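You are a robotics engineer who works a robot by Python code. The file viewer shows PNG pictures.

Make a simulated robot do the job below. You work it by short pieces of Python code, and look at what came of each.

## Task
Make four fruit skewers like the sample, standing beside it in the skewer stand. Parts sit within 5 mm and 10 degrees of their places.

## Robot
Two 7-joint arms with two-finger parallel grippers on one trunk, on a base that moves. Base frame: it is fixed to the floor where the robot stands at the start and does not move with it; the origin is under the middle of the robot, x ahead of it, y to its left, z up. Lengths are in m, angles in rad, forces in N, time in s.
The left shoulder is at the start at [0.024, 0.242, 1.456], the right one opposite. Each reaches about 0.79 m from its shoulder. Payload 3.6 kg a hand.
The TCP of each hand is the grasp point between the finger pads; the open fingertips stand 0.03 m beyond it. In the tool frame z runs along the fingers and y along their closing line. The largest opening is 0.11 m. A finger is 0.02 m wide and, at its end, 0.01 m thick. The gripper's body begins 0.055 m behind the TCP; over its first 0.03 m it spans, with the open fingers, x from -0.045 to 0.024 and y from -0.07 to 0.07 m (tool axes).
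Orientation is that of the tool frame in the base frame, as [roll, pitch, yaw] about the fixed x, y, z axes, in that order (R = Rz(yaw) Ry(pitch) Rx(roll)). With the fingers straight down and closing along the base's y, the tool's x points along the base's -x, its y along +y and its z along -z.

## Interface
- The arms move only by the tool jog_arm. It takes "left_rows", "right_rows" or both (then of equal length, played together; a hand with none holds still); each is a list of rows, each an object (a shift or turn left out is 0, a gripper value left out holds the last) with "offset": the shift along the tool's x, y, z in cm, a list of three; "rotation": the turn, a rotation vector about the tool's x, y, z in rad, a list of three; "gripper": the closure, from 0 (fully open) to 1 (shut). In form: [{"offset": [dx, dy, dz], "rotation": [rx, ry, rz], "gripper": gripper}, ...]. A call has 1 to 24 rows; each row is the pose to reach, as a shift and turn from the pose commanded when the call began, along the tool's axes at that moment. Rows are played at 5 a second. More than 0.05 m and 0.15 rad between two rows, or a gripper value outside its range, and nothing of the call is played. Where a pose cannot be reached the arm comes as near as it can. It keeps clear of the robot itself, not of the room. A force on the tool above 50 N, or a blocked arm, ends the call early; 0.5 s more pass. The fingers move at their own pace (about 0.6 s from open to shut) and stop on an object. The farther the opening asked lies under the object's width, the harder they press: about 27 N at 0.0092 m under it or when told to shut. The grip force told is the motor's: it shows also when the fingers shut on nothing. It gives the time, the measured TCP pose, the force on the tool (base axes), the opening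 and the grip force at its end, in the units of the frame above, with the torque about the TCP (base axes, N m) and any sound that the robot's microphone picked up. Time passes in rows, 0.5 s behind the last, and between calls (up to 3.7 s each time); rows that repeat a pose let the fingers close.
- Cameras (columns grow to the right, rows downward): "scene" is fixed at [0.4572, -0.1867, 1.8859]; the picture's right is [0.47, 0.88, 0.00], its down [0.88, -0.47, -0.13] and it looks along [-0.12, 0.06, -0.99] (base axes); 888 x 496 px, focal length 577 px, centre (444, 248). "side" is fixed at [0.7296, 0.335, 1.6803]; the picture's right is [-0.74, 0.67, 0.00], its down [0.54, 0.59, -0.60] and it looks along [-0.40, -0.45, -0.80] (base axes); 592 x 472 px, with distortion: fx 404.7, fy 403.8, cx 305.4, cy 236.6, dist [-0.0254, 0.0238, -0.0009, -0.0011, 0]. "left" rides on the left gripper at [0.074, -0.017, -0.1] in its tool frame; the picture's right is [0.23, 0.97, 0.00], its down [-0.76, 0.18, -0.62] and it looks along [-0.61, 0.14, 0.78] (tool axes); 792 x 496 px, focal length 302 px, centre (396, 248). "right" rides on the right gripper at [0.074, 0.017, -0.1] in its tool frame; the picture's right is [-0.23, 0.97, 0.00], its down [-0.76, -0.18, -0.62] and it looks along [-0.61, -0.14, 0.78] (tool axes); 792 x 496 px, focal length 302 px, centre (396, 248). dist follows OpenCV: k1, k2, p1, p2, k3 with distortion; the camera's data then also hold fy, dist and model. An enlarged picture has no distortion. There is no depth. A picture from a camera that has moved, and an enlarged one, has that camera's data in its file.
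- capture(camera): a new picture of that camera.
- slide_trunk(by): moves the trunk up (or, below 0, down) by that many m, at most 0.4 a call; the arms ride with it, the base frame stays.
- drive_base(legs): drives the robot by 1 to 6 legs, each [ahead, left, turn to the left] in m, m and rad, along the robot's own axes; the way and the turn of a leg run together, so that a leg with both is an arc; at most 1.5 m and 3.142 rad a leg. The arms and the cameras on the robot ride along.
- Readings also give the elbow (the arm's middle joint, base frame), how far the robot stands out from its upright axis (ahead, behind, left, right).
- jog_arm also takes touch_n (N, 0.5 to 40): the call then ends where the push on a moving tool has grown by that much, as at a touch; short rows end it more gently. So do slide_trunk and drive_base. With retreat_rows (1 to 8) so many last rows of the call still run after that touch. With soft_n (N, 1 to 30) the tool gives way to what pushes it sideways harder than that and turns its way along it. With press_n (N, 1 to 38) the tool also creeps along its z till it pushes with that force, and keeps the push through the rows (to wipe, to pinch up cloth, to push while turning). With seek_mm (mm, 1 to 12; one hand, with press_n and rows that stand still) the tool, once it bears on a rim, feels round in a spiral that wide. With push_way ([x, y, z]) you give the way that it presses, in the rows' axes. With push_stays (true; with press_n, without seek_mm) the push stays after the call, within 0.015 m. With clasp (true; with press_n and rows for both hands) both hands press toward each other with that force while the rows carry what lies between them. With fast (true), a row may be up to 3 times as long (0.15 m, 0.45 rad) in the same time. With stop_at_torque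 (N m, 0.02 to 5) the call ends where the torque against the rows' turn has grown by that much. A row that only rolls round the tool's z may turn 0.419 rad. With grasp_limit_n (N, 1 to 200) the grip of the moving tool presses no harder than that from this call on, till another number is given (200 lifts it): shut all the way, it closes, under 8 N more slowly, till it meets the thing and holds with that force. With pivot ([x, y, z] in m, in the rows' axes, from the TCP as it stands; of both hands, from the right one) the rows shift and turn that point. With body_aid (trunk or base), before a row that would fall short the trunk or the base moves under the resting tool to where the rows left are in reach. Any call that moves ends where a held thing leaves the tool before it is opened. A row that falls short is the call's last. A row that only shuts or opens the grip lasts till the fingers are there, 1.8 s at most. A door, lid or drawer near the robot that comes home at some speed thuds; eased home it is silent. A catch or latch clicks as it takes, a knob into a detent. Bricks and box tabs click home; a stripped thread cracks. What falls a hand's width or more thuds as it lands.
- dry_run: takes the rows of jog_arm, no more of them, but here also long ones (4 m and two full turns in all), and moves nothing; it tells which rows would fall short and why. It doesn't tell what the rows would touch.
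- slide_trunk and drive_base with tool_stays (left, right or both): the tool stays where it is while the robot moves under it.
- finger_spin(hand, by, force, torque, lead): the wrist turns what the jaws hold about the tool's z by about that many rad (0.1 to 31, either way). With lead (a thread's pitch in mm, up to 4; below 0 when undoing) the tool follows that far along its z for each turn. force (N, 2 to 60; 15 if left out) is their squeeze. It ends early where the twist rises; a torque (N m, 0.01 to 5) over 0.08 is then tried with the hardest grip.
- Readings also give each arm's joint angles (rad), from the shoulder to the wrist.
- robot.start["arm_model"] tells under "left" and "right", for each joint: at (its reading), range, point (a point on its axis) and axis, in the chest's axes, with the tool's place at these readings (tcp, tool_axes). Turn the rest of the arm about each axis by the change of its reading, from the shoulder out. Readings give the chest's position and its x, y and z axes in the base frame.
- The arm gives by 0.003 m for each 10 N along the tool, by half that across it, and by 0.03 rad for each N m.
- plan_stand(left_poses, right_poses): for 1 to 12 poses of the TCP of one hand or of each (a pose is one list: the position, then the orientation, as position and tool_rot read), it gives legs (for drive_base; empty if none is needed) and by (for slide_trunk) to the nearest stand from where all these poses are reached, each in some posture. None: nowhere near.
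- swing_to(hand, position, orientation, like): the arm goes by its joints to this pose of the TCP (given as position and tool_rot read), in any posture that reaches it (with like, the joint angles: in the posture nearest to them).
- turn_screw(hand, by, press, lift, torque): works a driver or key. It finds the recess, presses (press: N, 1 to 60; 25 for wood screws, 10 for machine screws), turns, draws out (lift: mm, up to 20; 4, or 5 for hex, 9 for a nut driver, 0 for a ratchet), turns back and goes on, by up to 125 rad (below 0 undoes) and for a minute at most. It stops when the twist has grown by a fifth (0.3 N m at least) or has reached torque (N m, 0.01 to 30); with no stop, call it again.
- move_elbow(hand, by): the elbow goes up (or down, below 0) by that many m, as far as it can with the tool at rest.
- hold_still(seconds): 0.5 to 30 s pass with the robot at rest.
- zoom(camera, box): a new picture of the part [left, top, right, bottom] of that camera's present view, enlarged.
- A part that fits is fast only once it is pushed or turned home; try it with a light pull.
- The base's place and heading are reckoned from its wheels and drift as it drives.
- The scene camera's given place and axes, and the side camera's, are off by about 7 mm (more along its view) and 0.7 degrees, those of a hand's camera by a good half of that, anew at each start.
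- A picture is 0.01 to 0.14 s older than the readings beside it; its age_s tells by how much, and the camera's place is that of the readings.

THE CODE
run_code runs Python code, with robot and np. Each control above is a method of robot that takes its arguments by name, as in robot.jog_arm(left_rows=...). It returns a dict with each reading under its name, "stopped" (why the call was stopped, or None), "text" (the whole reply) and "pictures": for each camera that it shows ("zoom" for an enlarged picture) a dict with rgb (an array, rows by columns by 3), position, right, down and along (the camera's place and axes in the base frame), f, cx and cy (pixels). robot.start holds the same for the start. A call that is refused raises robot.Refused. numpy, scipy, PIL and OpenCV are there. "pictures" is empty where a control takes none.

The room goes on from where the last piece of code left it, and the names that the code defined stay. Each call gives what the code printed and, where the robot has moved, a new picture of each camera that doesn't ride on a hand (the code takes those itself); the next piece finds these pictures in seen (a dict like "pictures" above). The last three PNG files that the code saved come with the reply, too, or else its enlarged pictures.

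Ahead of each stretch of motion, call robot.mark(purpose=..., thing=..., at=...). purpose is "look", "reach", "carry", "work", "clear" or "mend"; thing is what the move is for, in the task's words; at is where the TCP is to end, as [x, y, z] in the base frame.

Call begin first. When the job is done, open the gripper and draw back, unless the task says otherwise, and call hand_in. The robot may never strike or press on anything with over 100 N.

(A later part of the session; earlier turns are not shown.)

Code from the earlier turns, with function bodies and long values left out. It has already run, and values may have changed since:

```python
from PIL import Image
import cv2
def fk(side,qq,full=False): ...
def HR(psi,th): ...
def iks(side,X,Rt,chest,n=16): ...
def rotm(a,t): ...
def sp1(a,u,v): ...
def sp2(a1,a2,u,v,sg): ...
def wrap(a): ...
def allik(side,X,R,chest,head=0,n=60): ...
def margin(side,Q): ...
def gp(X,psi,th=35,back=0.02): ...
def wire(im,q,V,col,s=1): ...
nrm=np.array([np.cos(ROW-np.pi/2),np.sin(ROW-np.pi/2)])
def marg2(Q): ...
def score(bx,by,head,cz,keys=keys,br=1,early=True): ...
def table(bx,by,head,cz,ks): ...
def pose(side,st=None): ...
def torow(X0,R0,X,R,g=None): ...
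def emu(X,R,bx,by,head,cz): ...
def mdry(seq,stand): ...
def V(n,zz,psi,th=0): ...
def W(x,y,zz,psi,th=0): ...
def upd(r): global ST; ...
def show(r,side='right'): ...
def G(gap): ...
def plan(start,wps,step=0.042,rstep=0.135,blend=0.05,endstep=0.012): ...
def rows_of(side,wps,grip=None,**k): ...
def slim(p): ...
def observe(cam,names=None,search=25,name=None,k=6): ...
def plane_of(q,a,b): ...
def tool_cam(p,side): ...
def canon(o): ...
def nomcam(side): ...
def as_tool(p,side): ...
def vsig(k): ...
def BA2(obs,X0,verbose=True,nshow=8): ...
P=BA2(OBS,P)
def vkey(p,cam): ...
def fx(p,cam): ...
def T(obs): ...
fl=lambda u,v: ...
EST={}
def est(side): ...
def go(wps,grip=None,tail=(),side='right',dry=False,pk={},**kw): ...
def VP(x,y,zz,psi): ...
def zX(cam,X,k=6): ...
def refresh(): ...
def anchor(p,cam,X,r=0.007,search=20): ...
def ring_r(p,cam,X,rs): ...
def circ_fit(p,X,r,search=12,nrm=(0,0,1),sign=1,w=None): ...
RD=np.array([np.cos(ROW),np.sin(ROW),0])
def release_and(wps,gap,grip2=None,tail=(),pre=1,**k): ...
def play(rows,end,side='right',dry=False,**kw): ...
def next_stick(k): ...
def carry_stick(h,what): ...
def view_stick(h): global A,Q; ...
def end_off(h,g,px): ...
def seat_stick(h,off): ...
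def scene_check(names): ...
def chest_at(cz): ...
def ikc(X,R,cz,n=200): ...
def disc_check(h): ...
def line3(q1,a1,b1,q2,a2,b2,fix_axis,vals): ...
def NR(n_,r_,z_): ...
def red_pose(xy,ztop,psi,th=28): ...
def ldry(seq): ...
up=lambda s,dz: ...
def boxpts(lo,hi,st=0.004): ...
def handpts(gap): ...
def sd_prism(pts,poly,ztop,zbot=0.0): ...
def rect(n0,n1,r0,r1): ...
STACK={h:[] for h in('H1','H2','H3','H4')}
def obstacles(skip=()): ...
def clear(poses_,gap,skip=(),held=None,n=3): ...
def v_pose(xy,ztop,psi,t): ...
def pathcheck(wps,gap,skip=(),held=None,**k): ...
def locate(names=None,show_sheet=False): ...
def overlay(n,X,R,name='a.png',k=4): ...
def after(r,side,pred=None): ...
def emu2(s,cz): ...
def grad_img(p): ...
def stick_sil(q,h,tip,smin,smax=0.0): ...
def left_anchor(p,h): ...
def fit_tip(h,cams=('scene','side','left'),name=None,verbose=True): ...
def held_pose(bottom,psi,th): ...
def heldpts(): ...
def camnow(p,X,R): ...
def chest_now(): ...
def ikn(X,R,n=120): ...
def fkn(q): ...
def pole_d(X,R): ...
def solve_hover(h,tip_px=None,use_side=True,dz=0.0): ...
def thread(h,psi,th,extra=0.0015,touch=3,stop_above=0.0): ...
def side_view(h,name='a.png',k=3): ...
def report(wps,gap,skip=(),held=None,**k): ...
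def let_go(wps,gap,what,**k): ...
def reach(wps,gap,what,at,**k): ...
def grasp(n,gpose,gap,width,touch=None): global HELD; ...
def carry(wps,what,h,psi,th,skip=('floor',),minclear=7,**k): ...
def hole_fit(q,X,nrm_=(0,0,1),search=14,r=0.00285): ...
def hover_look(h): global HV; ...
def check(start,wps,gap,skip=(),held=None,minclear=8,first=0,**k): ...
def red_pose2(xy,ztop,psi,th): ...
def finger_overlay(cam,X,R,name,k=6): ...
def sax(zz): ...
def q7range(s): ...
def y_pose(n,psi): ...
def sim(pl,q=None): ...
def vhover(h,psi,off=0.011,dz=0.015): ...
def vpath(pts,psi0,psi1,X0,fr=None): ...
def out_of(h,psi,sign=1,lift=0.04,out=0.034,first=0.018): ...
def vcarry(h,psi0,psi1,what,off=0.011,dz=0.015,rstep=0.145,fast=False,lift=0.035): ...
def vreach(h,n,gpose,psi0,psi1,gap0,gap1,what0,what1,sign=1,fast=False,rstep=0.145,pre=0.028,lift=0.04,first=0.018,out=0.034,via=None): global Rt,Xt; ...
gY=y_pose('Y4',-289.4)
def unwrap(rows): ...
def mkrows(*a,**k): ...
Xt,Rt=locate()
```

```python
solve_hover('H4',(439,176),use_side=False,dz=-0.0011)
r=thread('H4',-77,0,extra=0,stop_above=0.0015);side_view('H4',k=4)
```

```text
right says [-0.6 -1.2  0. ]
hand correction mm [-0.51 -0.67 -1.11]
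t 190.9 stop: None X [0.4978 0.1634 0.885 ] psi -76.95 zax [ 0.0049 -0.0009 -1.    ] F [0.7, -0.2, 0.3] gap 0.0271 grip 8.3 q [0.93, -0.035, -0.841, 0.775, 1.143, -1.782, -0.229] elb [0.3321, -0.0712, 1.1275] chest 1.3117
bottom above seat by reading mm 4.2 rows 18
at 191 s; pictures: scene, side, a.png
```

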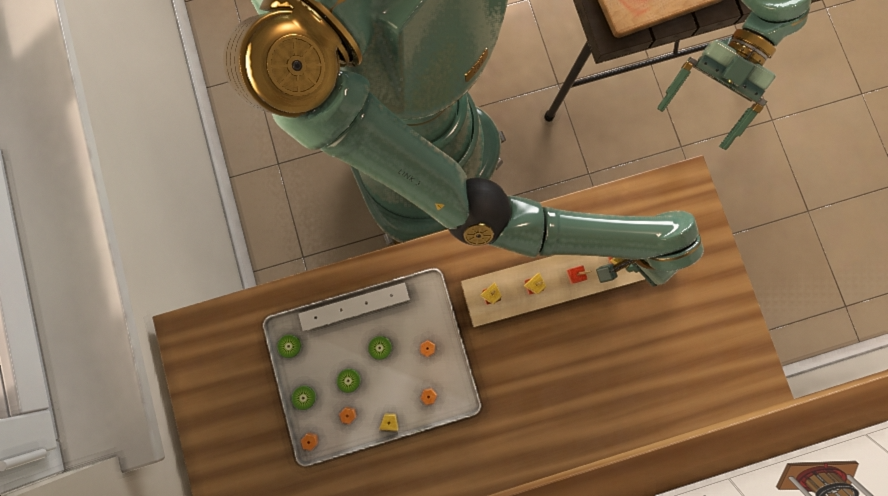

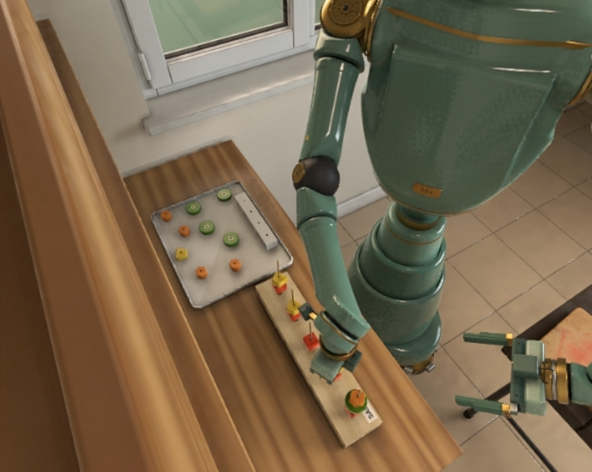

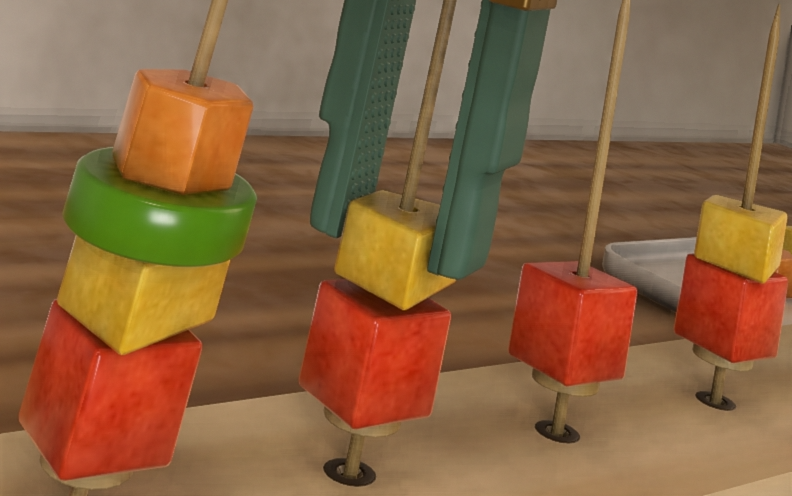

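```python
STACK['H4'].append('Y');HELD=None
gY=y_pose('Y3',-303.2)
vreach('H4','Y3',gY,-77,-303.2,0.040,0.036,'yellow piece on the skewer','last yellow piece',fast=True,rstep=0.19)
```

```text
rows 3 clear [('stickH4', 12.8, 0), ('stickH3', 21.2, 2), ('stickH5', 32.9, 0)] pole 0.693
rows 22 clear [('stickH3', 11.3, 1), ('Y3', 20.0, 21), ('rimF', 28.8, 21)] pole 0.44
sim end q [ 0.26  0.63  0.19  1.09  1.12 -1.78  2.72] min margin 0.29 at 23 [ 0.26  0.63  0.19  1.09  1.12 -1.78  2.72] max err 0.0002
sim end q [ 0.3   0.62  0.15  0.96  1.05 -1.65  2.63] min margin 0.38 at 0 [ 0.3   0.62  0.15  0.96  1.05 -1.65  2.63] max err 0.0
t 192.4 stop: None X [0.5054 0.1292 0.9262] psi -76.95 zax [ 0.0049 -0.0009 -1.    ] F [0.6, -0.5, -0.1] gap 0.0401 grip 0.0 q [0.878, 0.094, -0.773, 1.072, 1.276, -2.046, -0.073] elb [0.3438, -0.1121, 1.1128] chest 1.3117
t 197.2 stop: None X [ 0.556  -0.3553  0.8347] psi 56.84 zax [-0.0044 -0.0019 -1.    ] F [-0.5, -0.2, 0.1] gap 0.0357 grip 0.1 q [0.269, 0.613, 0.227, 1.1, 1.096, -1.817, 2.716] elb [0.2717, -0.3398, 1.0728] chest 1.3118
["right joints allow a turn about the tool's z of: [1.396, -5.76]"]
at 197 s; pictures: scene, side
```

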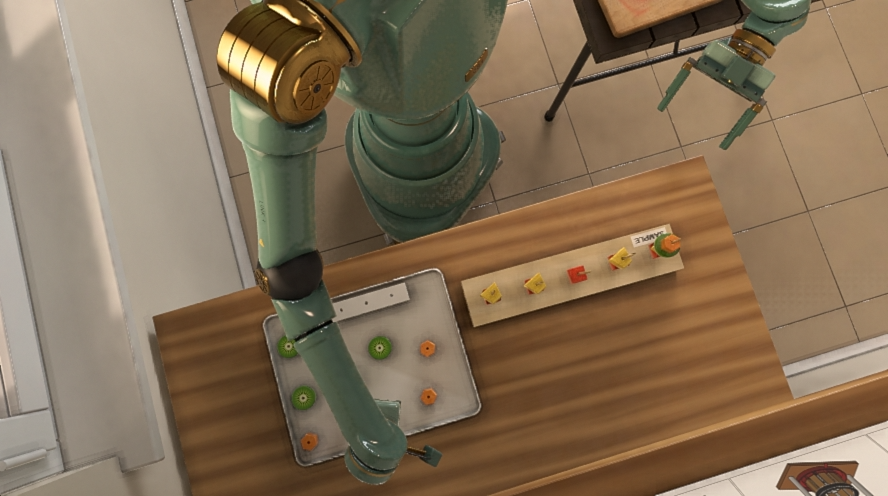

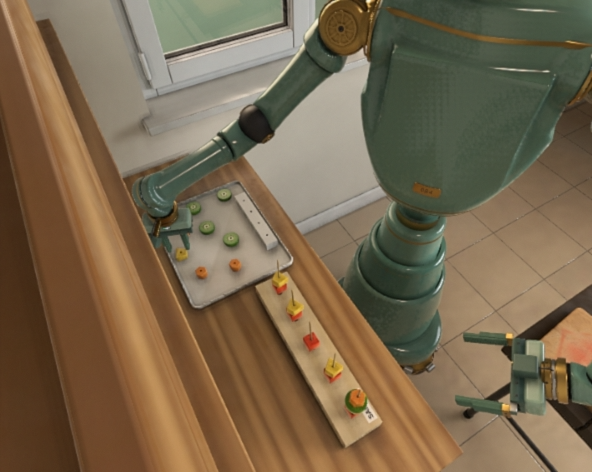

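```python
refresh();Xt,Rt=locate();overlay('Y3',Xt,Rt,'b.png');side_view('H3',k=3);print(clear([gY],0.033,['Y3']))
```

```text
seen {'K1': 0.06, 'O2': 0.04, 'O3': 0.04, 'Y3': 0.02} true-est mm [1.6 2.3 2.4] mrad [-0.3  1.6  1.8]
[('rimF', 0.8, 0), ('floor', 11.1, 0), ('O2', 47.0, 0)]
at 197 s; pictures: b.png, a.png
```

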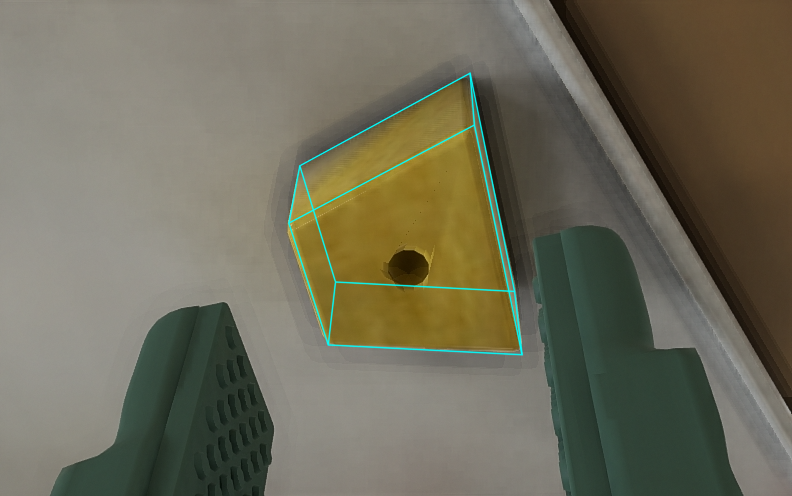

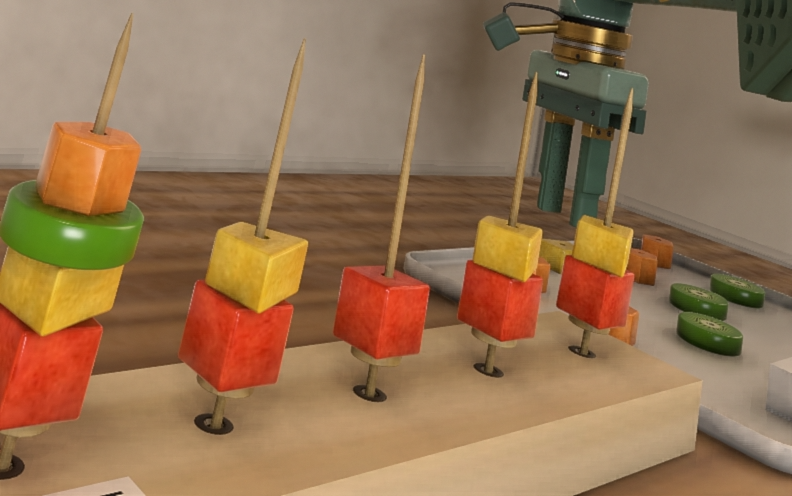

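```python
fit_tip('H3')
grasp('Y3',gY,0.033,0.0272)
r=vcarry('H3',-303.2,-77,'yellow piece onto the skewer',rstep=0.2,fast=True)
```

```text
H3 tip-socket mm [ 6.3 -4.7] [0.98 0.91 0.64]
clear [('rimF', 0.8, 0), ('floor', 11.1, 0), ('O2', 47.0, 0)]
t 199.5 stop: None X [ 0.5533 -0.3597  0.8027] psi 56.84 zax [-0.0009 -0.0042 -1.    ] F [0.9, 1.0, 0.1] gap 0.0272 grip 8.5 q [0.293, 0.599, 0.194, 0.97, 1.025, -1.667, 2.615] elb [0.277, -0.3327, 1.071] chest 1.3118
["right joints allow a turn about the tool's z of: [1.396, -5.76]"]
sim end q [ 0.71  0.04 -0.42  1.45  1.51 -2.75  0.3 ] min margin 0.04 at 19 [ 0.67  0.16 -0.42  1.56  1.68 -2.82  0.72] max err 0.0001
sim end q [ 0.63  0.09 -0.54  1.25  1.07 -2.1  -0.16] min margin 0.5 at 0 [ 0.63  0.09 -0.54  1.25  1.07 -2.1  -0.16] max err 0.0
rows 22 clear [('stickH3', 15.0, 20), ('stickH2', 17.3, 16), ('stickH1', 39.2, 13)] pole 0.426
t 204.4 stop: None X [0.4802 0.0885 0.9905] psi -77.0 zax [ 0.0061 -0.0017 -1.    ] F [0.4, -0.1, 0.0] gap 0.0271 grip 7.9 q [0.84, 0.253, -0.754, 1.477, 1.639, -2.443, 0.316] elb [0.3527, -0.163, 1.1059] chest 1.3128
at 204 s; pictures: scene, side, 820_zoom.png, 821_zoom.png, 822_zoom.png
```

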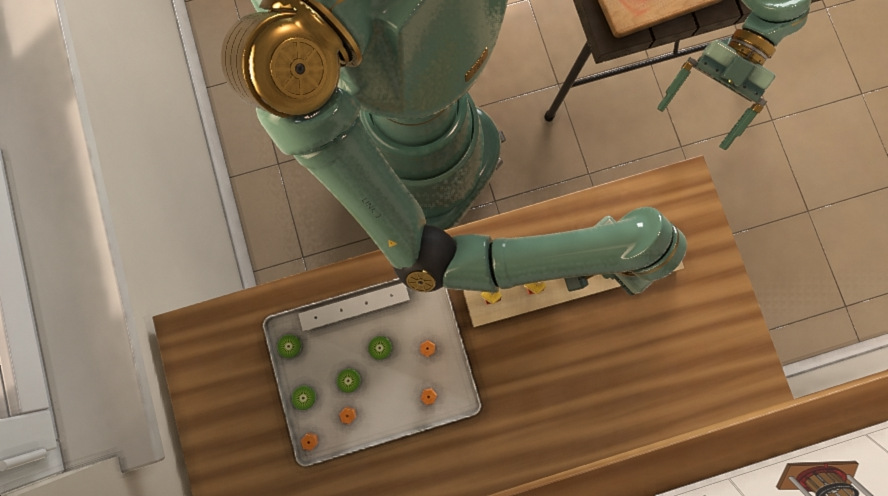

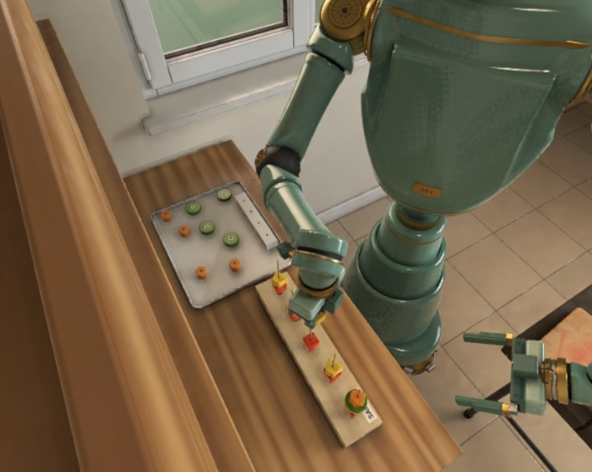

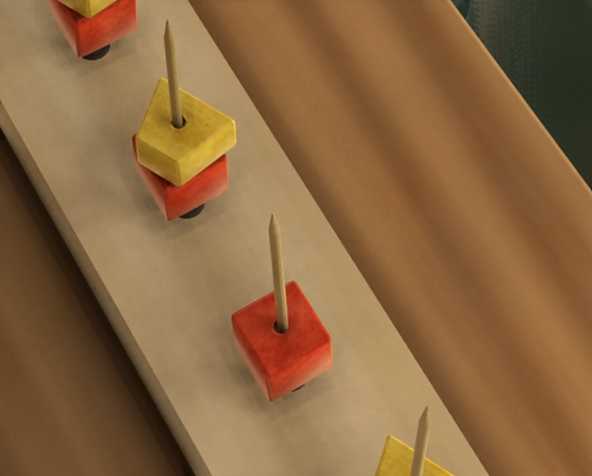

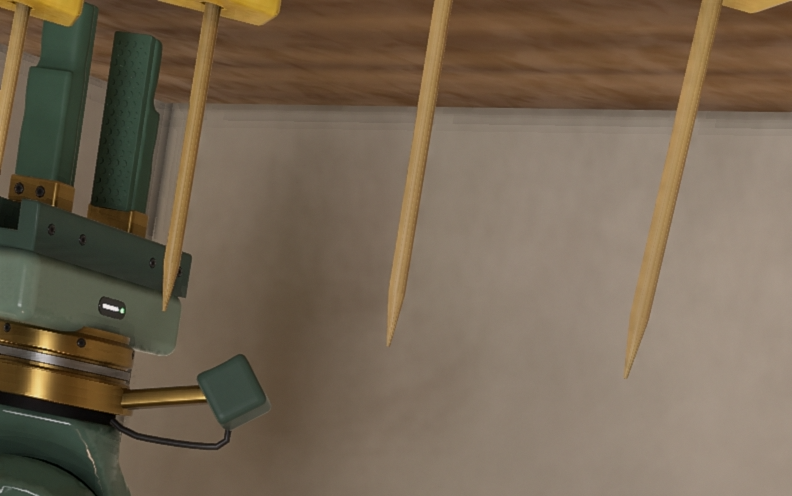

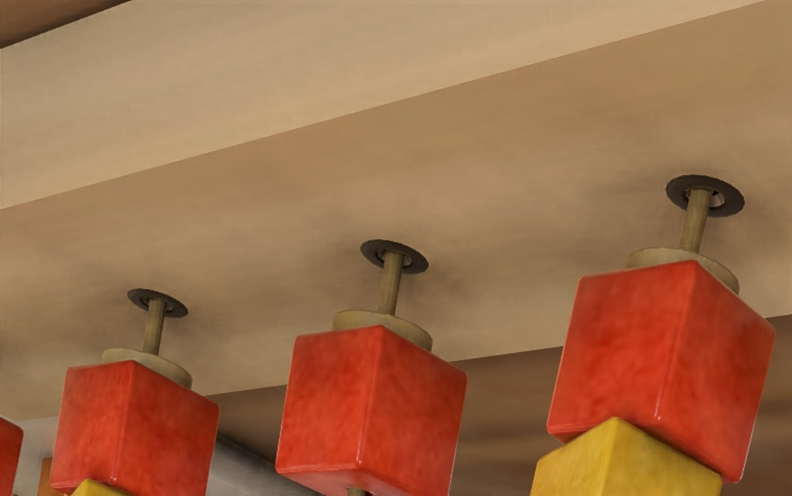

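```python
hover_look('H3')
```

```text
hole in hand moved mm [1.02 0.04 0.  ] score 0.93
side hole off px [9.4 8.6] 0.17 -> mm at that height [-0.1  4.3  0. ]
at 204 s; pictures: s.png
```

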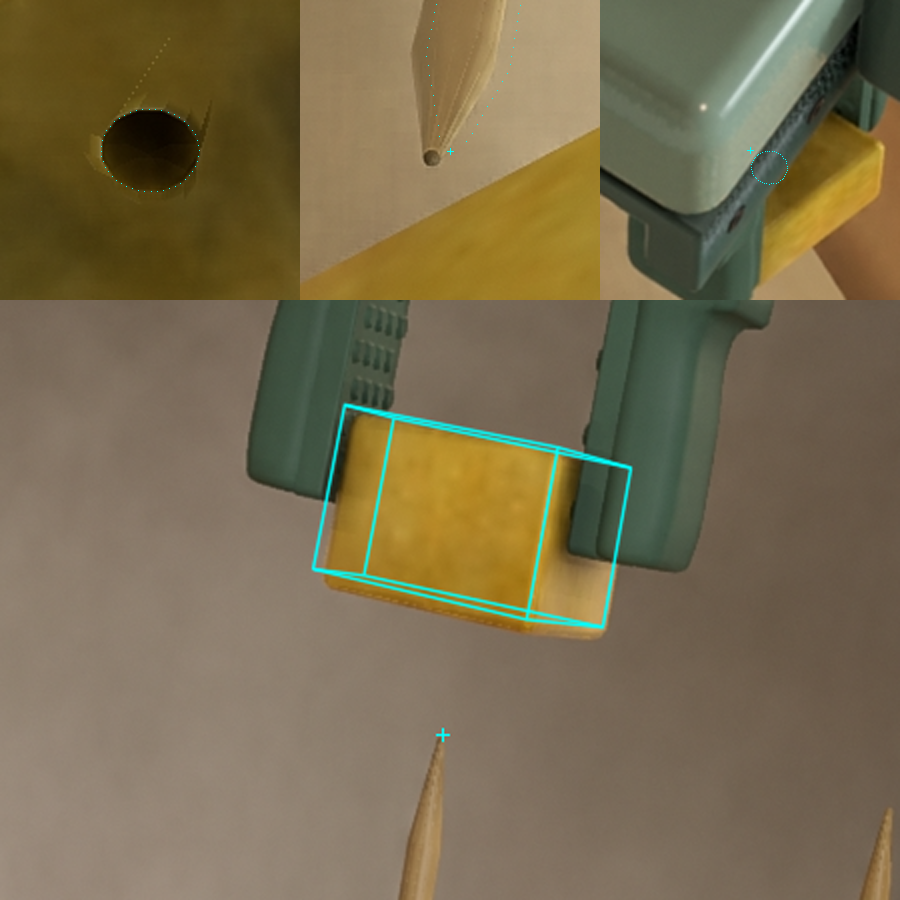

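```python
solve_hover('H3',(432,158),use_side=False,dz=-0.0008)
r=thread('H3',-77,0,extra=0,stop_above=0.0015);side_view('H3',k=4)
```

```text
right says [-0.8 -0.3  0. ]
hand correction mm [-0.78  0.04 -0.8 ]
t 209.8 stop: None X [0.482  0.0831 0.8808] psi -77.01 zax [-0.0013  0.0028 -1.    ] F [0.6, -0.2, 0.0] gap 0.0271 grip 8.3 q [0.709, 0.209, -0.761, 1.255, 1.234, -2.005, -0.08] elb [0.3248, -0.1624, 1.0788] chest 1.3128
bottom above seat by reading mm 0.0 rows 18
at 210 s; pictures: scene, side, a.png
```

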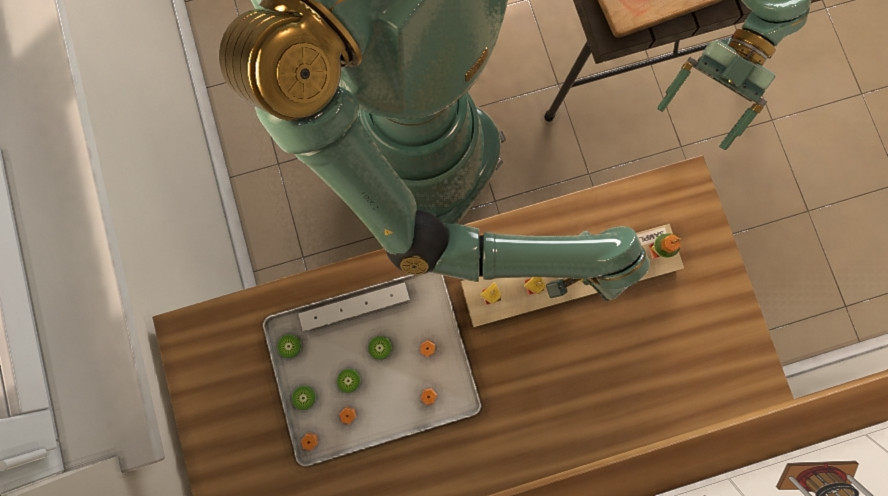

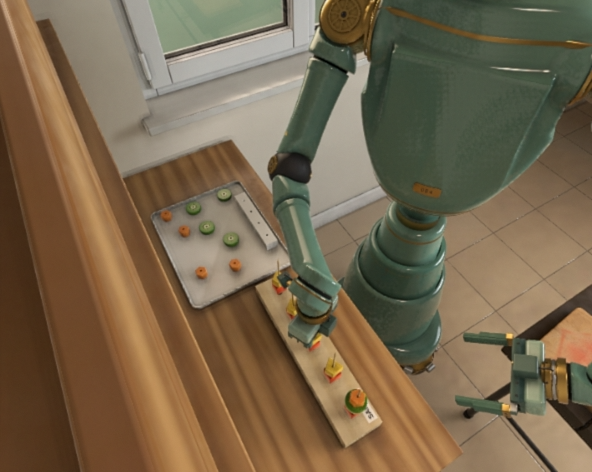

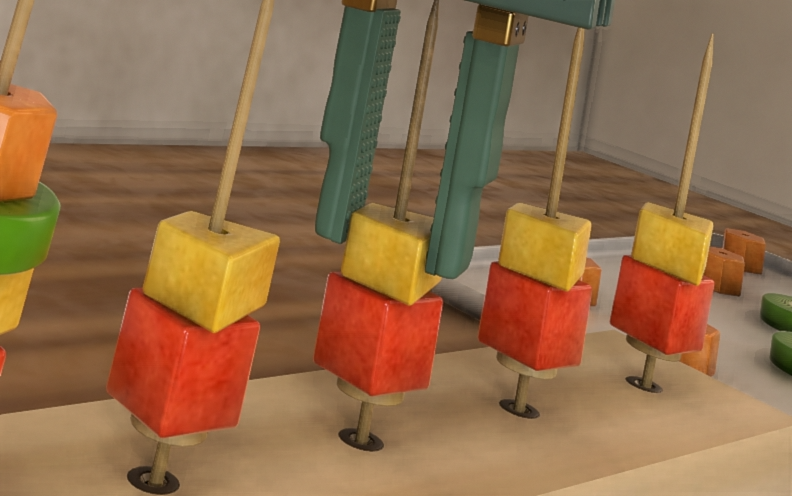

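```python
STACK['H3'].append('Y');HELD=None
for n in('K1','K2','K3','K4'):print(n,[(psi,clear([v_pose(P[n],P[n][2],psi,'K')],0.054,[n,'floor'],n=1)[0][:2]) for psi in(-193,-170,-155,-140,-120)])
gK=v_pose(P['K1'],P['K1'][2],-193,'K')
vreach('H3','K1',gK,-77,-193,0.040,0.056,'yellow piece on the skewer','first kiwi slice',pre=0.034)
```

```text
K1 [(-193, ('K2', 28.0)), (-170, ('K2', 26.1)), (-155, ('K2', 26.1)), (-140, ('K2', 26.0)), (-120, ('holder', 27.8))]
K2 [(-193, ('K1', 27.9)), (-170, ('O3', 24.6)), (-155, ('O3', 16.5)), (-140, ('O3', 10.0)), (-120, ('O3', 11.0))]
K3 [(-193, ('rimR', -0.0)), (-170, ('rimR', -1.0)), (-155, ('rimR', 1.5)), (-140, ('rimR', 6.5)), (-120, ('rimR', 16.2))]
K4 [(-193, ('rimR', -4.0)), (-170, ('rimR', -3.9)), (-155, ('rimR', -2.4)), (-140, ('rimR', 2.5)), (-120, ('rimR', 12.3))]
rows 3 clear [('stickH3', 12.0, 0), ('stickH2', 22.1, 2), ('fruitH2', 28.0, 1)] pole 0.618
rows 15 clear [('fruitH1', 3.5, 5), ('stickH1', 4.8, 6), ('stickH2', 5.7, 1)] pole 0.383
Traceback (most recent call last):
  File "code114", line 4, in <module>
    vreach('H3','K1',gK,-77,-193,0.040,0.056,'yellow piece on the skewer','first kiwi slice',pre=0.034)
    ~~~~~~^^^^^^^^^^^^^^^^^^^^^^^^^^^^^^^^^^^^^^^^^^^^^^^^^^^^^^^^^^^^^^^^^^^^^^^^^^^^^^^^^^^^^^^^^^^^^
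  File "code103", line 9, in vreach
    check((X,R),wA,gap0,['fruit'+h],minclear=5,endstep=0.016,blend=0.008);check(wA[-1],wB,max(gap0,gap1),blend=0.045,rstep=rstep);q=sim(plan((X,R),wA+wB,rstep=rstep));sim([gpose],q)
                                                                          ~~~~~^^^^^^^^^^^^^^^^^^^^^^^^^^^^^^^^^^^^^^^^^^^^^^^^^^
  File "code82", line 2, in check
    pl=plan(start,wps,**k);c=clear(pl[first:],gap,skip,held);pd=min(pole_d(p[0],p[1]) for p in pl);print('rows',len(pl),'clear',c,'pole',round(pd,3));assert c[0][1]>minclear and pd>0.298,'too tight'
                                                                                                                                                             ^^^^^^^^^^^^^^^^^^^^^^^^^^^^^
AssertionError: too tight
at 210 s; pictures: none, as the robot has not moved
```

```python
refresh();Xt,Rt=locate();overlay('K1',Xt,Rt,'b.png');side_view('H3',k=3)
```

```text
Traceback (most recent call last):
  File "code115", line 1, in <module>
    refresh();Xt,Rt=locate();overlay('K1',Xt,Rt,'b.png');side_view('H3',k=3)
                    ~~~~~~^^
  File "code64", line 9, in locate
    s=least_squares(res,np.zeros(6),loss='cauchy',f_scale=2,x_scale=0.001);e=np.linalg.norm(s.fun[:-6].reshape(-1,2),axis=1)*0.1
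  File "code64", line 8, in res
    d=(Pn-pos-x[:3])@(Rot.from_rotvec(x[3:]).as_matrix()@M);return np.r_[((d[:,:2]-xy*d[:,2:])/0.0001).ravel(),x[:3]/0.0012,x[3:]/0.003]
       ~~^~~~
ValueError: operands could not be broadcast together with shapes (0,) (3,)
at 210 s; pictures: 850_zoom.png, 851_zoom.png, 852_zoom.png
```

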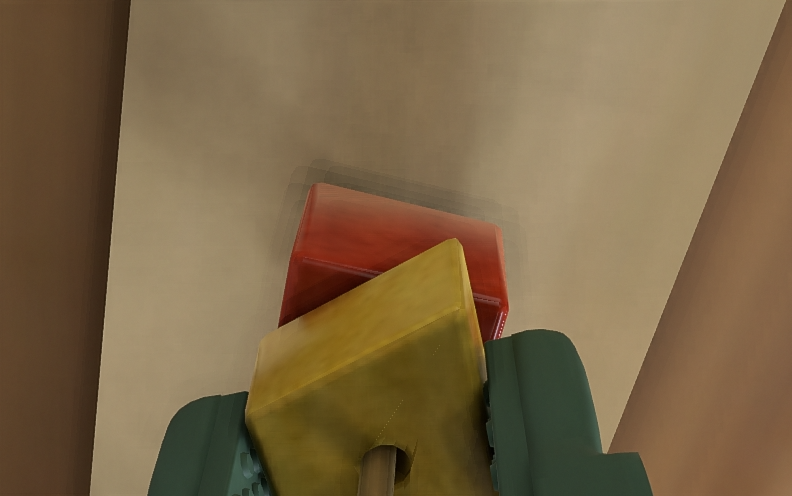

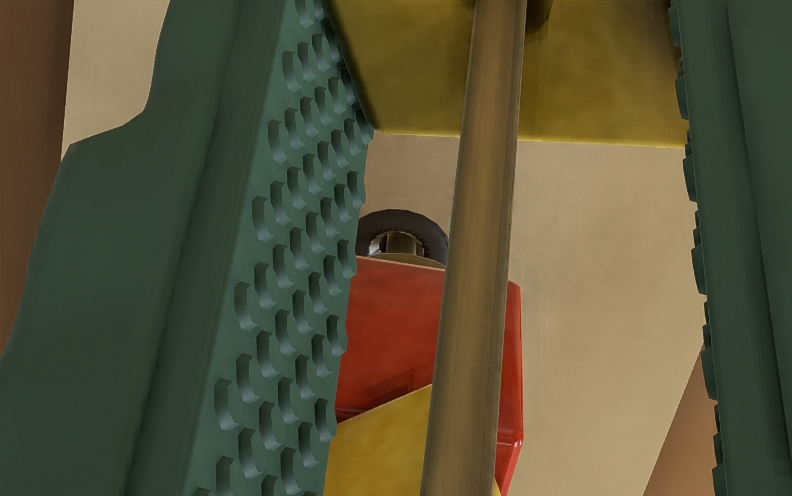

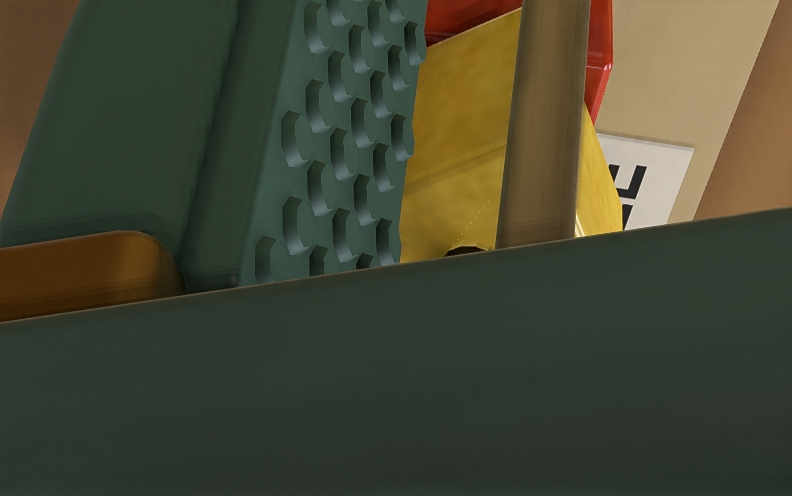

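```python
def vreach(h,n,gpose,psi0,psi1,gap0,gap1,what0,what1,sign=1,fast=False,rstep=0.145,pre=0.028,lift=0.04,first=0.018,out=0.034,via=None,nb=0.53):
    X,R=est('right');wA=out_of(h,psi0,sign,lift,out,first);w1=wA[-1][0];end=gpose[0]+[0,0,pre]
    n1,r1=w1[:2]@nrm,w1@RD;ne,re=end[:2]@nrm,end@RD
    if via is not None:pts=via(w1,end)+[end]
    else:pts=[NR(nb,r1-0.03,w1[2]),NR(nb,-0.05,min(w1[2],0.895)),end]
    L=np.cumsum([np.linalg.norm(b-a) for a,b in zip([w1]+pts[:-1],pts)]);wB=vpath(pts,psi0,psi1,w1,list(L/L[-1]))
    gp_=lambda a:gap1 if a>len(pts)-1 or gap1<gap0 else gap0
    check((X,R),wA,gap0,['fruit'+h],minclear=5,endstep=0.016,blend=0.008);pl=plan(wA[-1],wB,blend=0.045,rstep=rstep)
    c=clear(pl,[max(gap0,gp_(p[2])) for p in pl]);print(len(pl),c,'pole',round(min(pole_d(p[0],p[1]) for p in pl),3));assert c[0][1]>10,'too tight'
    q=sim(plan((X,R),wA+wB,rstep=rstep));sim([gpose],q)
    let_go(wA,gap0,what0,endstep=0.016,blend=0.008)
    robot.mark(purpose='reach',thing=what1,at=list(map(float,gpose[0])));go(wB,grip=lambda a:G(gp_(a)),pk=dict(blend=0.045,rstep=rstep),**(dict(fast=True) if fast else {}))
vreach('H3','K1',gK,-77,-193,0.040,0.056,'yellow piece on the skewer','first kiwi slice',pre=0.034)
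refresh();Xt,Rt=locate();overlay('K1',Xt,Rt,'b.png');side_view('H3',k=3)
```

```text
rows 3 clear [('stickH3', 12.0, 0), ('stickH2', 22.1, 2), ('fruitH2', 28.0, 1)] pole 0.618
15 [('stickH2', 15.3, 0), ('stickH1', 23.7, 6), ('K1', 25.3, 14)] pole 0.383
sim end q [-0.28  0.81  0.04  1.72  1.27 -1.63  1.24] min margin 0.63 at 0 [ 0.72  0.23 -0.75  1.3   1.28 -2.08 -0.04] max err 0.0002
sim end q [-0.23  0.75 -0.01  1.61  1.19 -1.55  1.15] min margin 0.91 at 0 [-0.23  0.75 -0.01  1.61  1.19 -1.55  1.15] max err 0.0
t 211.2 stop: None X [0.4876 0.0508 0.9229] psi -77.01 zax [ 0.0007  0.0043 -1.    ] F [-0.1, 0.3, 0.1] gap 0.0404 grip 0.1 q [0.698, 0.314, -0.707, 1.442, 1.401, -2.196, 0.035] elb [0.3317, -0.1942, 1.0776] chest 1.3128
t 214.6 stop: None X [ 0.4247 -0.3095  0.8287] psi 166.67 zax [-0.0004  0.0028 -1.    ] F [0.5, -0.2, -0.5] gap 0.0565 grip 0.0 q [-0.29, 0.782, 0.066, 1.73, 1.272, -1.655, 1.232] elb [0.1685, -0.4279, 1.0959] chest 1.3125
["right joints allow a turn about the tool's z of: [2.618, -4.363]"]
seen {'K1': 0.11, 'K3': 0.01, 'K4': 0.03, 'O1': 0.07} true-est mm [-0.4  1.1 -0.1] mrad [ 3.   3.8 -4. ]
at 215 s; pictures: scene, side, b.png, a.png
```

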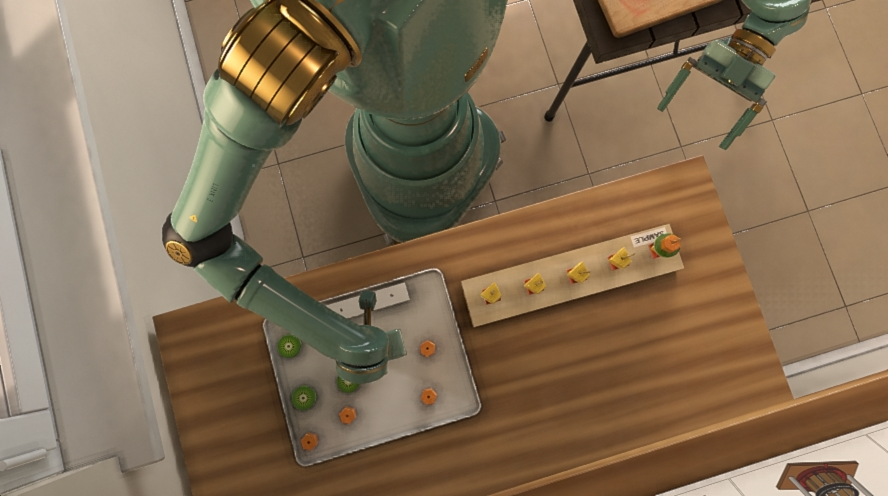

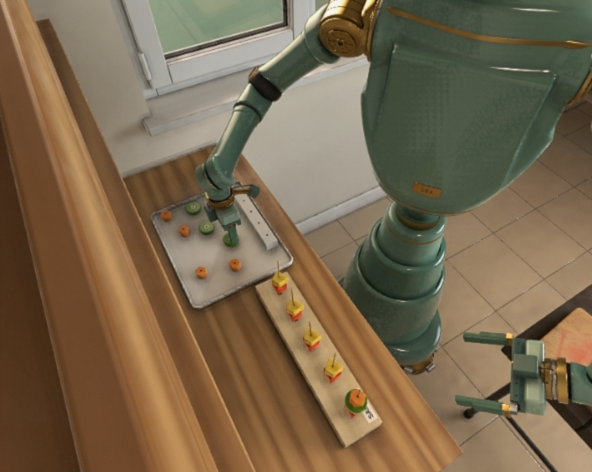

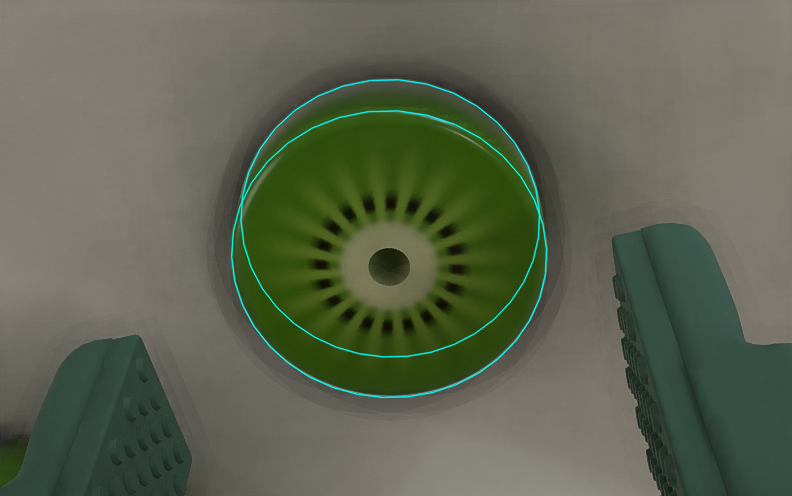

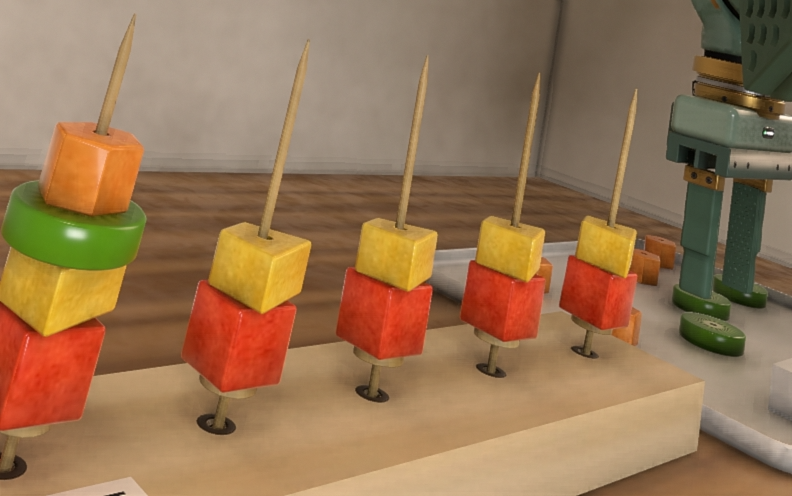

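```python
fit_tip('H4')
grasp('K1',gK,0.054,0.043)
r=vcarry('H4',-193,-193,'kiwi slice onto the skewer',off=0.023,dz=0.014)
```

```text
H4 tip-socket mm [-3.4 -2.9] [0.9  0.9  0.66]
clear [('floor', 3.5, 0), ('K2', 28.0, 0), ('O1', 36.3, 0)]
t 218.9 stop: None X [ 0.4251 -0.3095  0.797 ] psi 167.3 zax [ 0.0018 -0.001  -1.    ] F [-0.6, 0.3, 1.4] gap 0.0359 grip 7.8 q [-0.243, 0.731, 0.016, 1.62, 1.185, -1.566, 1.143] elb [0.1684, -0.4122, 1.0795] chest 1.3125
["right joints allow a turn about the tool's z of: [2.793, -4.363]"]
Traceback (most recent call last):
  File "code117", line 2, in <module>
    grasp('K1',gK,0.054,0.043)
    ~~~~~^^^^^^^^^^^^^^^^^^^^^
  File "code78", line 6, in grasp
    assert not r['stopped'] and abs(ST['right_finger_gap']-width)<0.002,'grasp is off'
           ^^^^^^^^^^^^^^^^^^^^^^^^^^^^^^^^^^^^^^^^^^^^^^^^^^^^^^^^^^^^
AssertionError: grasp is off
at 219 s; pictures: scene, side, 877_zoom.png, 878_zoom.png, 879_zoom.png
```

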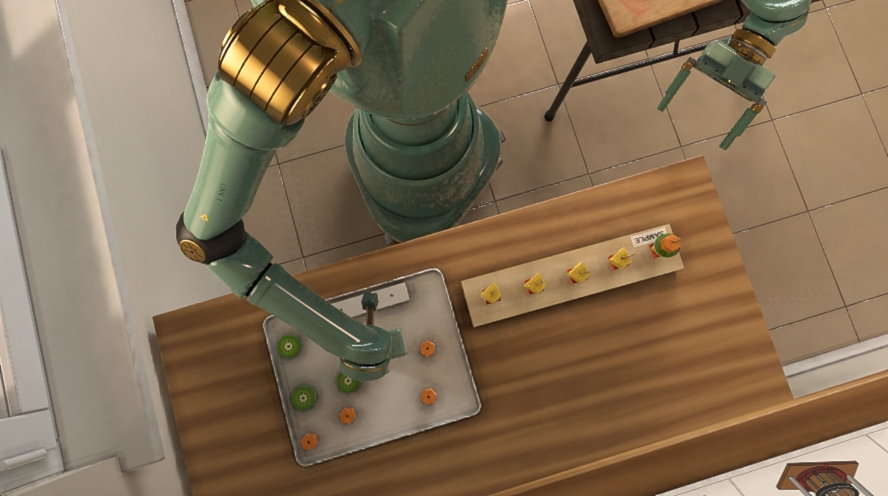

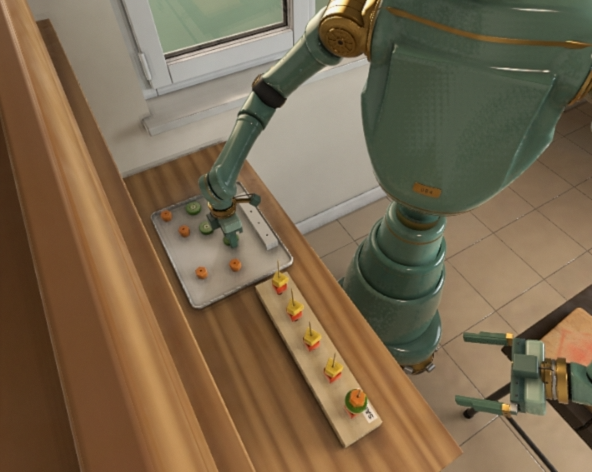

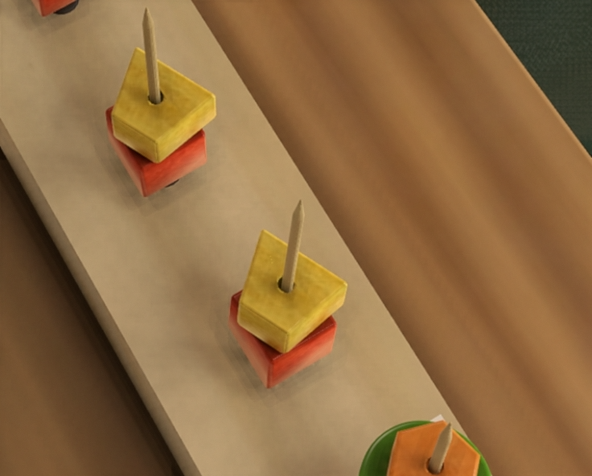

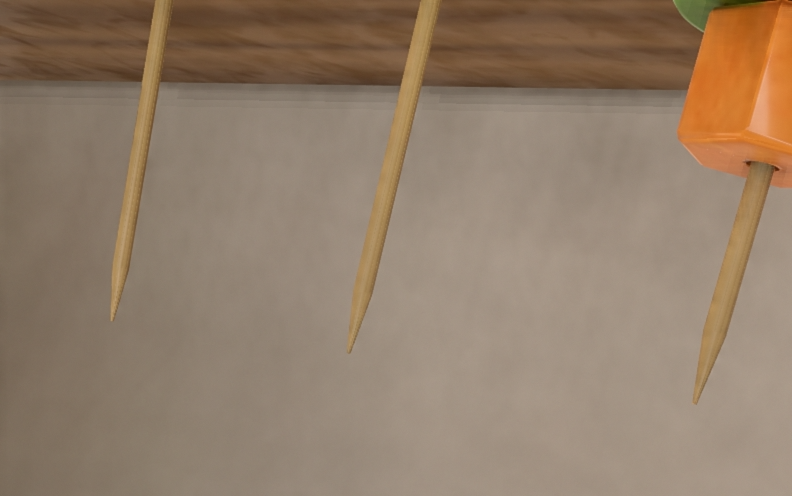

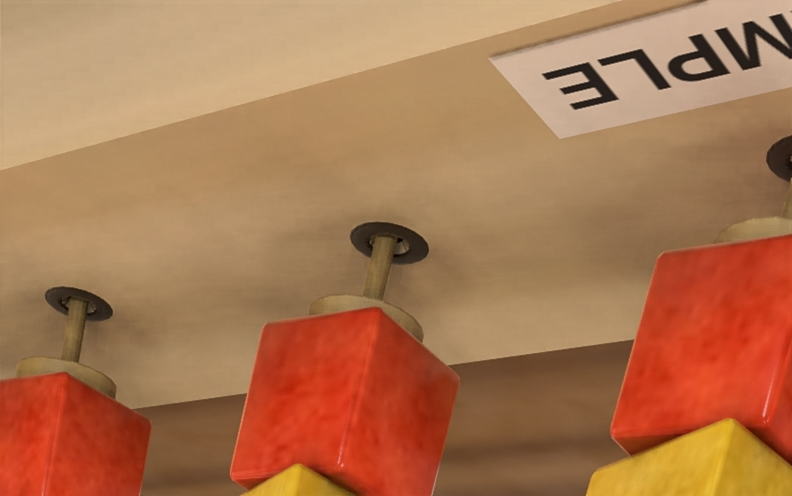

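```python
refresh();p=zX('right',P['K1'],3);Image.fromarray(p['rgb']).save('b.png')
p=zX('left',P['K1'],6);Image.fromarray(cv2.resize(p['rgb'][::-1,::-1][120:380,220:580],None,fx=2.5,fy=2.5,interpolation=cv2.INTER_CUBIC)).save('a.png')
p=zX('side',P['K1'],6);Image.fromarray(cv2.resize(p['rgb'][120:350,180:420],None,fx=3,fy=3,interpolation=cv2.INTER_CUBIC)).save('c.png')
```

```text
at 219 s; pictures: b.png, a.png, c.png
```

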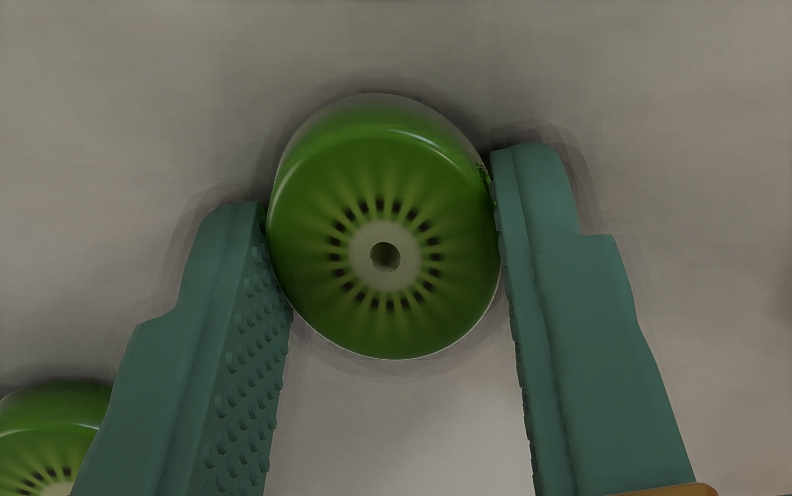

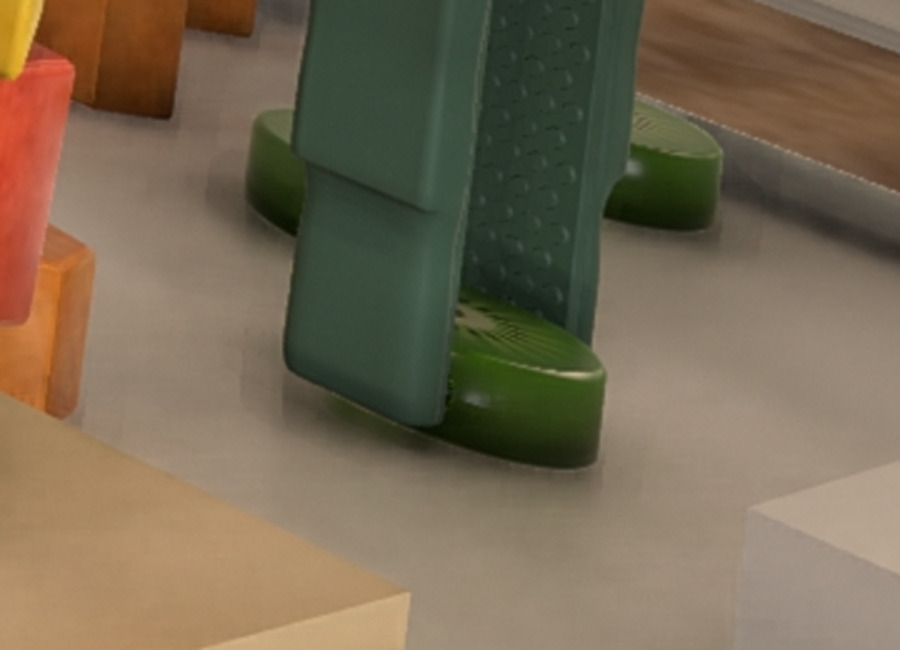

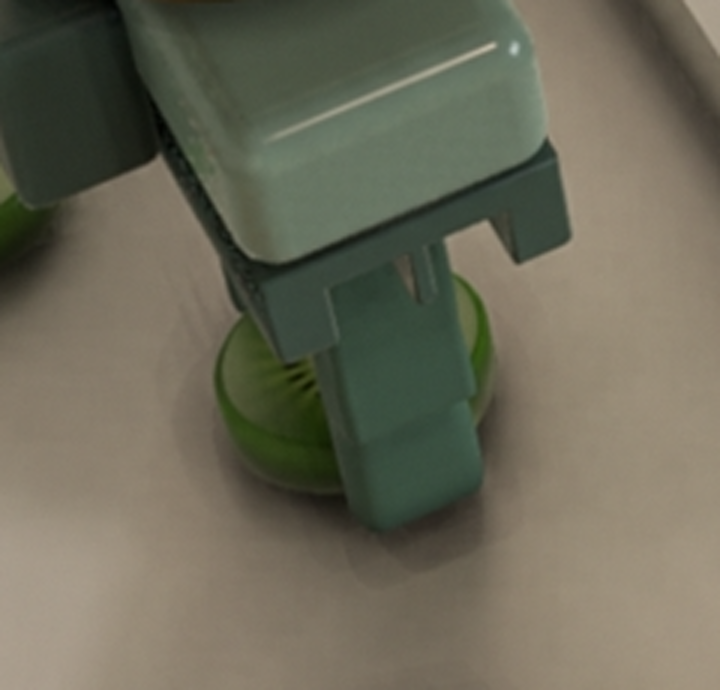

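```python
robot.mark(purpose='mend',thing='kiwi slice (ease the grip)',at=list(map(float,gK[0])))
r=go([],tail=[G(0.0405)]*2,grasp_limit_n=3)
refresh();p=zX('right',P['K1'],3);Image.fromarray(p['rgb']).save('b.png')
```

```text
t 220.6 stop: None X [ 0.425  -0.3096  0.7972] psi 167.3 zax [-0.0001 -0.0006 -1.    ] F [-0.3, -0.2, -0.1] gap 0.0487 grip 0.1 q [-0.243, 0.733, 0.014, 1.621, 1.187, -1.567, 1.143] elb [0.1684, -0.4122, 1.0795] chest 1.3125
["right joints allow a turn about the tool's z of: [2.793, -4.363]"]
at 221 s; pictures: scene, side, b.png
```

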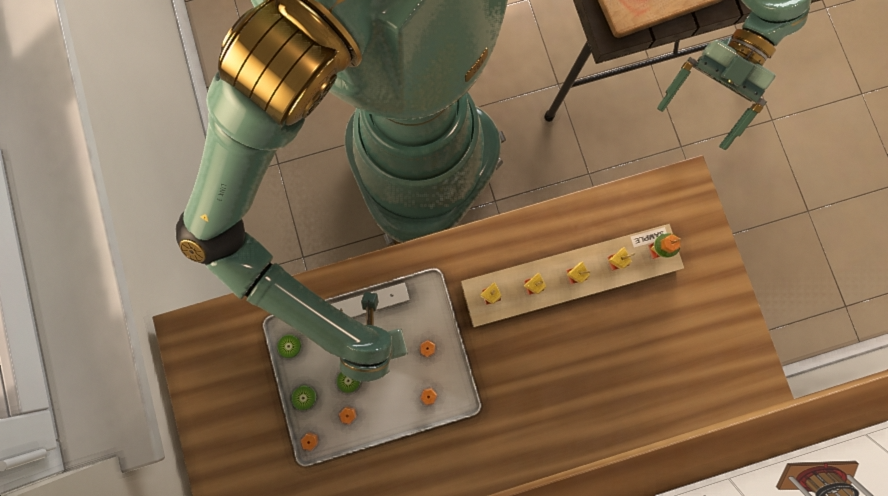

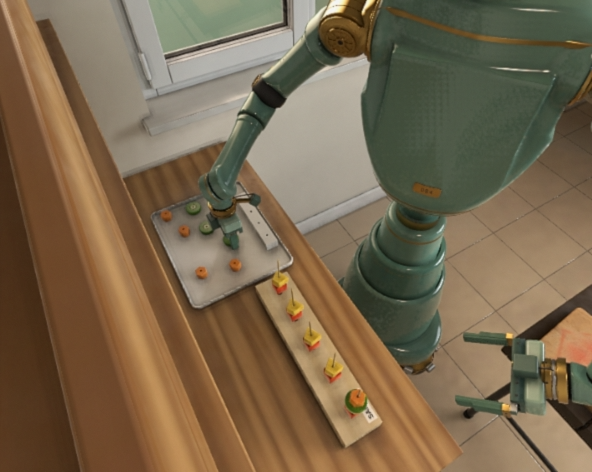

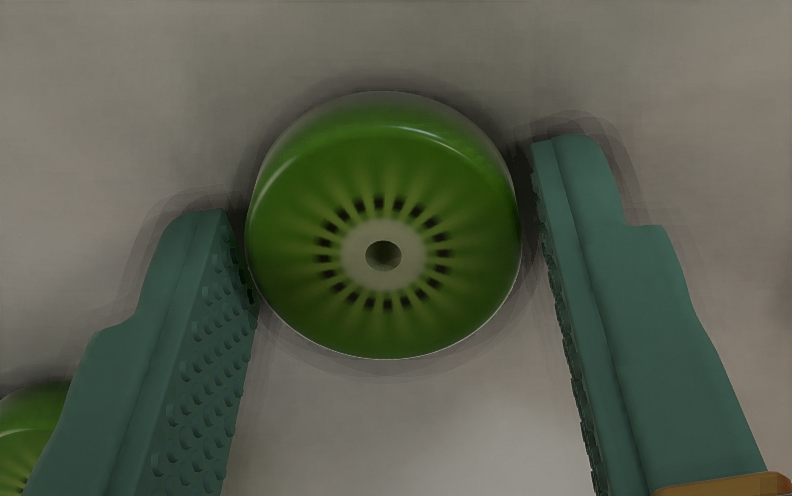

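```python
Xt,Rt=locate();overlay('K1',Xt,Rt,'a.png');EST['right']=(Xt,Rt)
robot.mark(purpose='reach',thing='first kiwi slice',at=list(map(float,gK[0])))
r=go([],tail=[1.0,1.0],grasp_limit_n=3)
refresh();p=zX('right',P['K1'],3);Image.fromarray(p['rgb']).save('b.png')
```

```text
seen {'K3': 0.0, 'O1': 0.01} true-est mm [-0.1  0.3  1.2] mrad [-2.5  1.1  6.2]
t 221.4 stop: None X [ 0.4255 -0.3094  0.7971] psi 167.3 zax [ 0.0004 -0.0027 -1.    ] F [-0.8, 0.2, -0.4] gap 0.0407 grip 2.8 q [-0.241, 0.733, 0.014, 1.618, 1.187, -1.569, 1.145] elb [0.1723, -0.4137, 1.0805] chest 1.3125
["right joints allow a turn about the tool's z of: [2.793, -4.363]"]
at 221 s; pictures: scene, side, a.png, b.png
```

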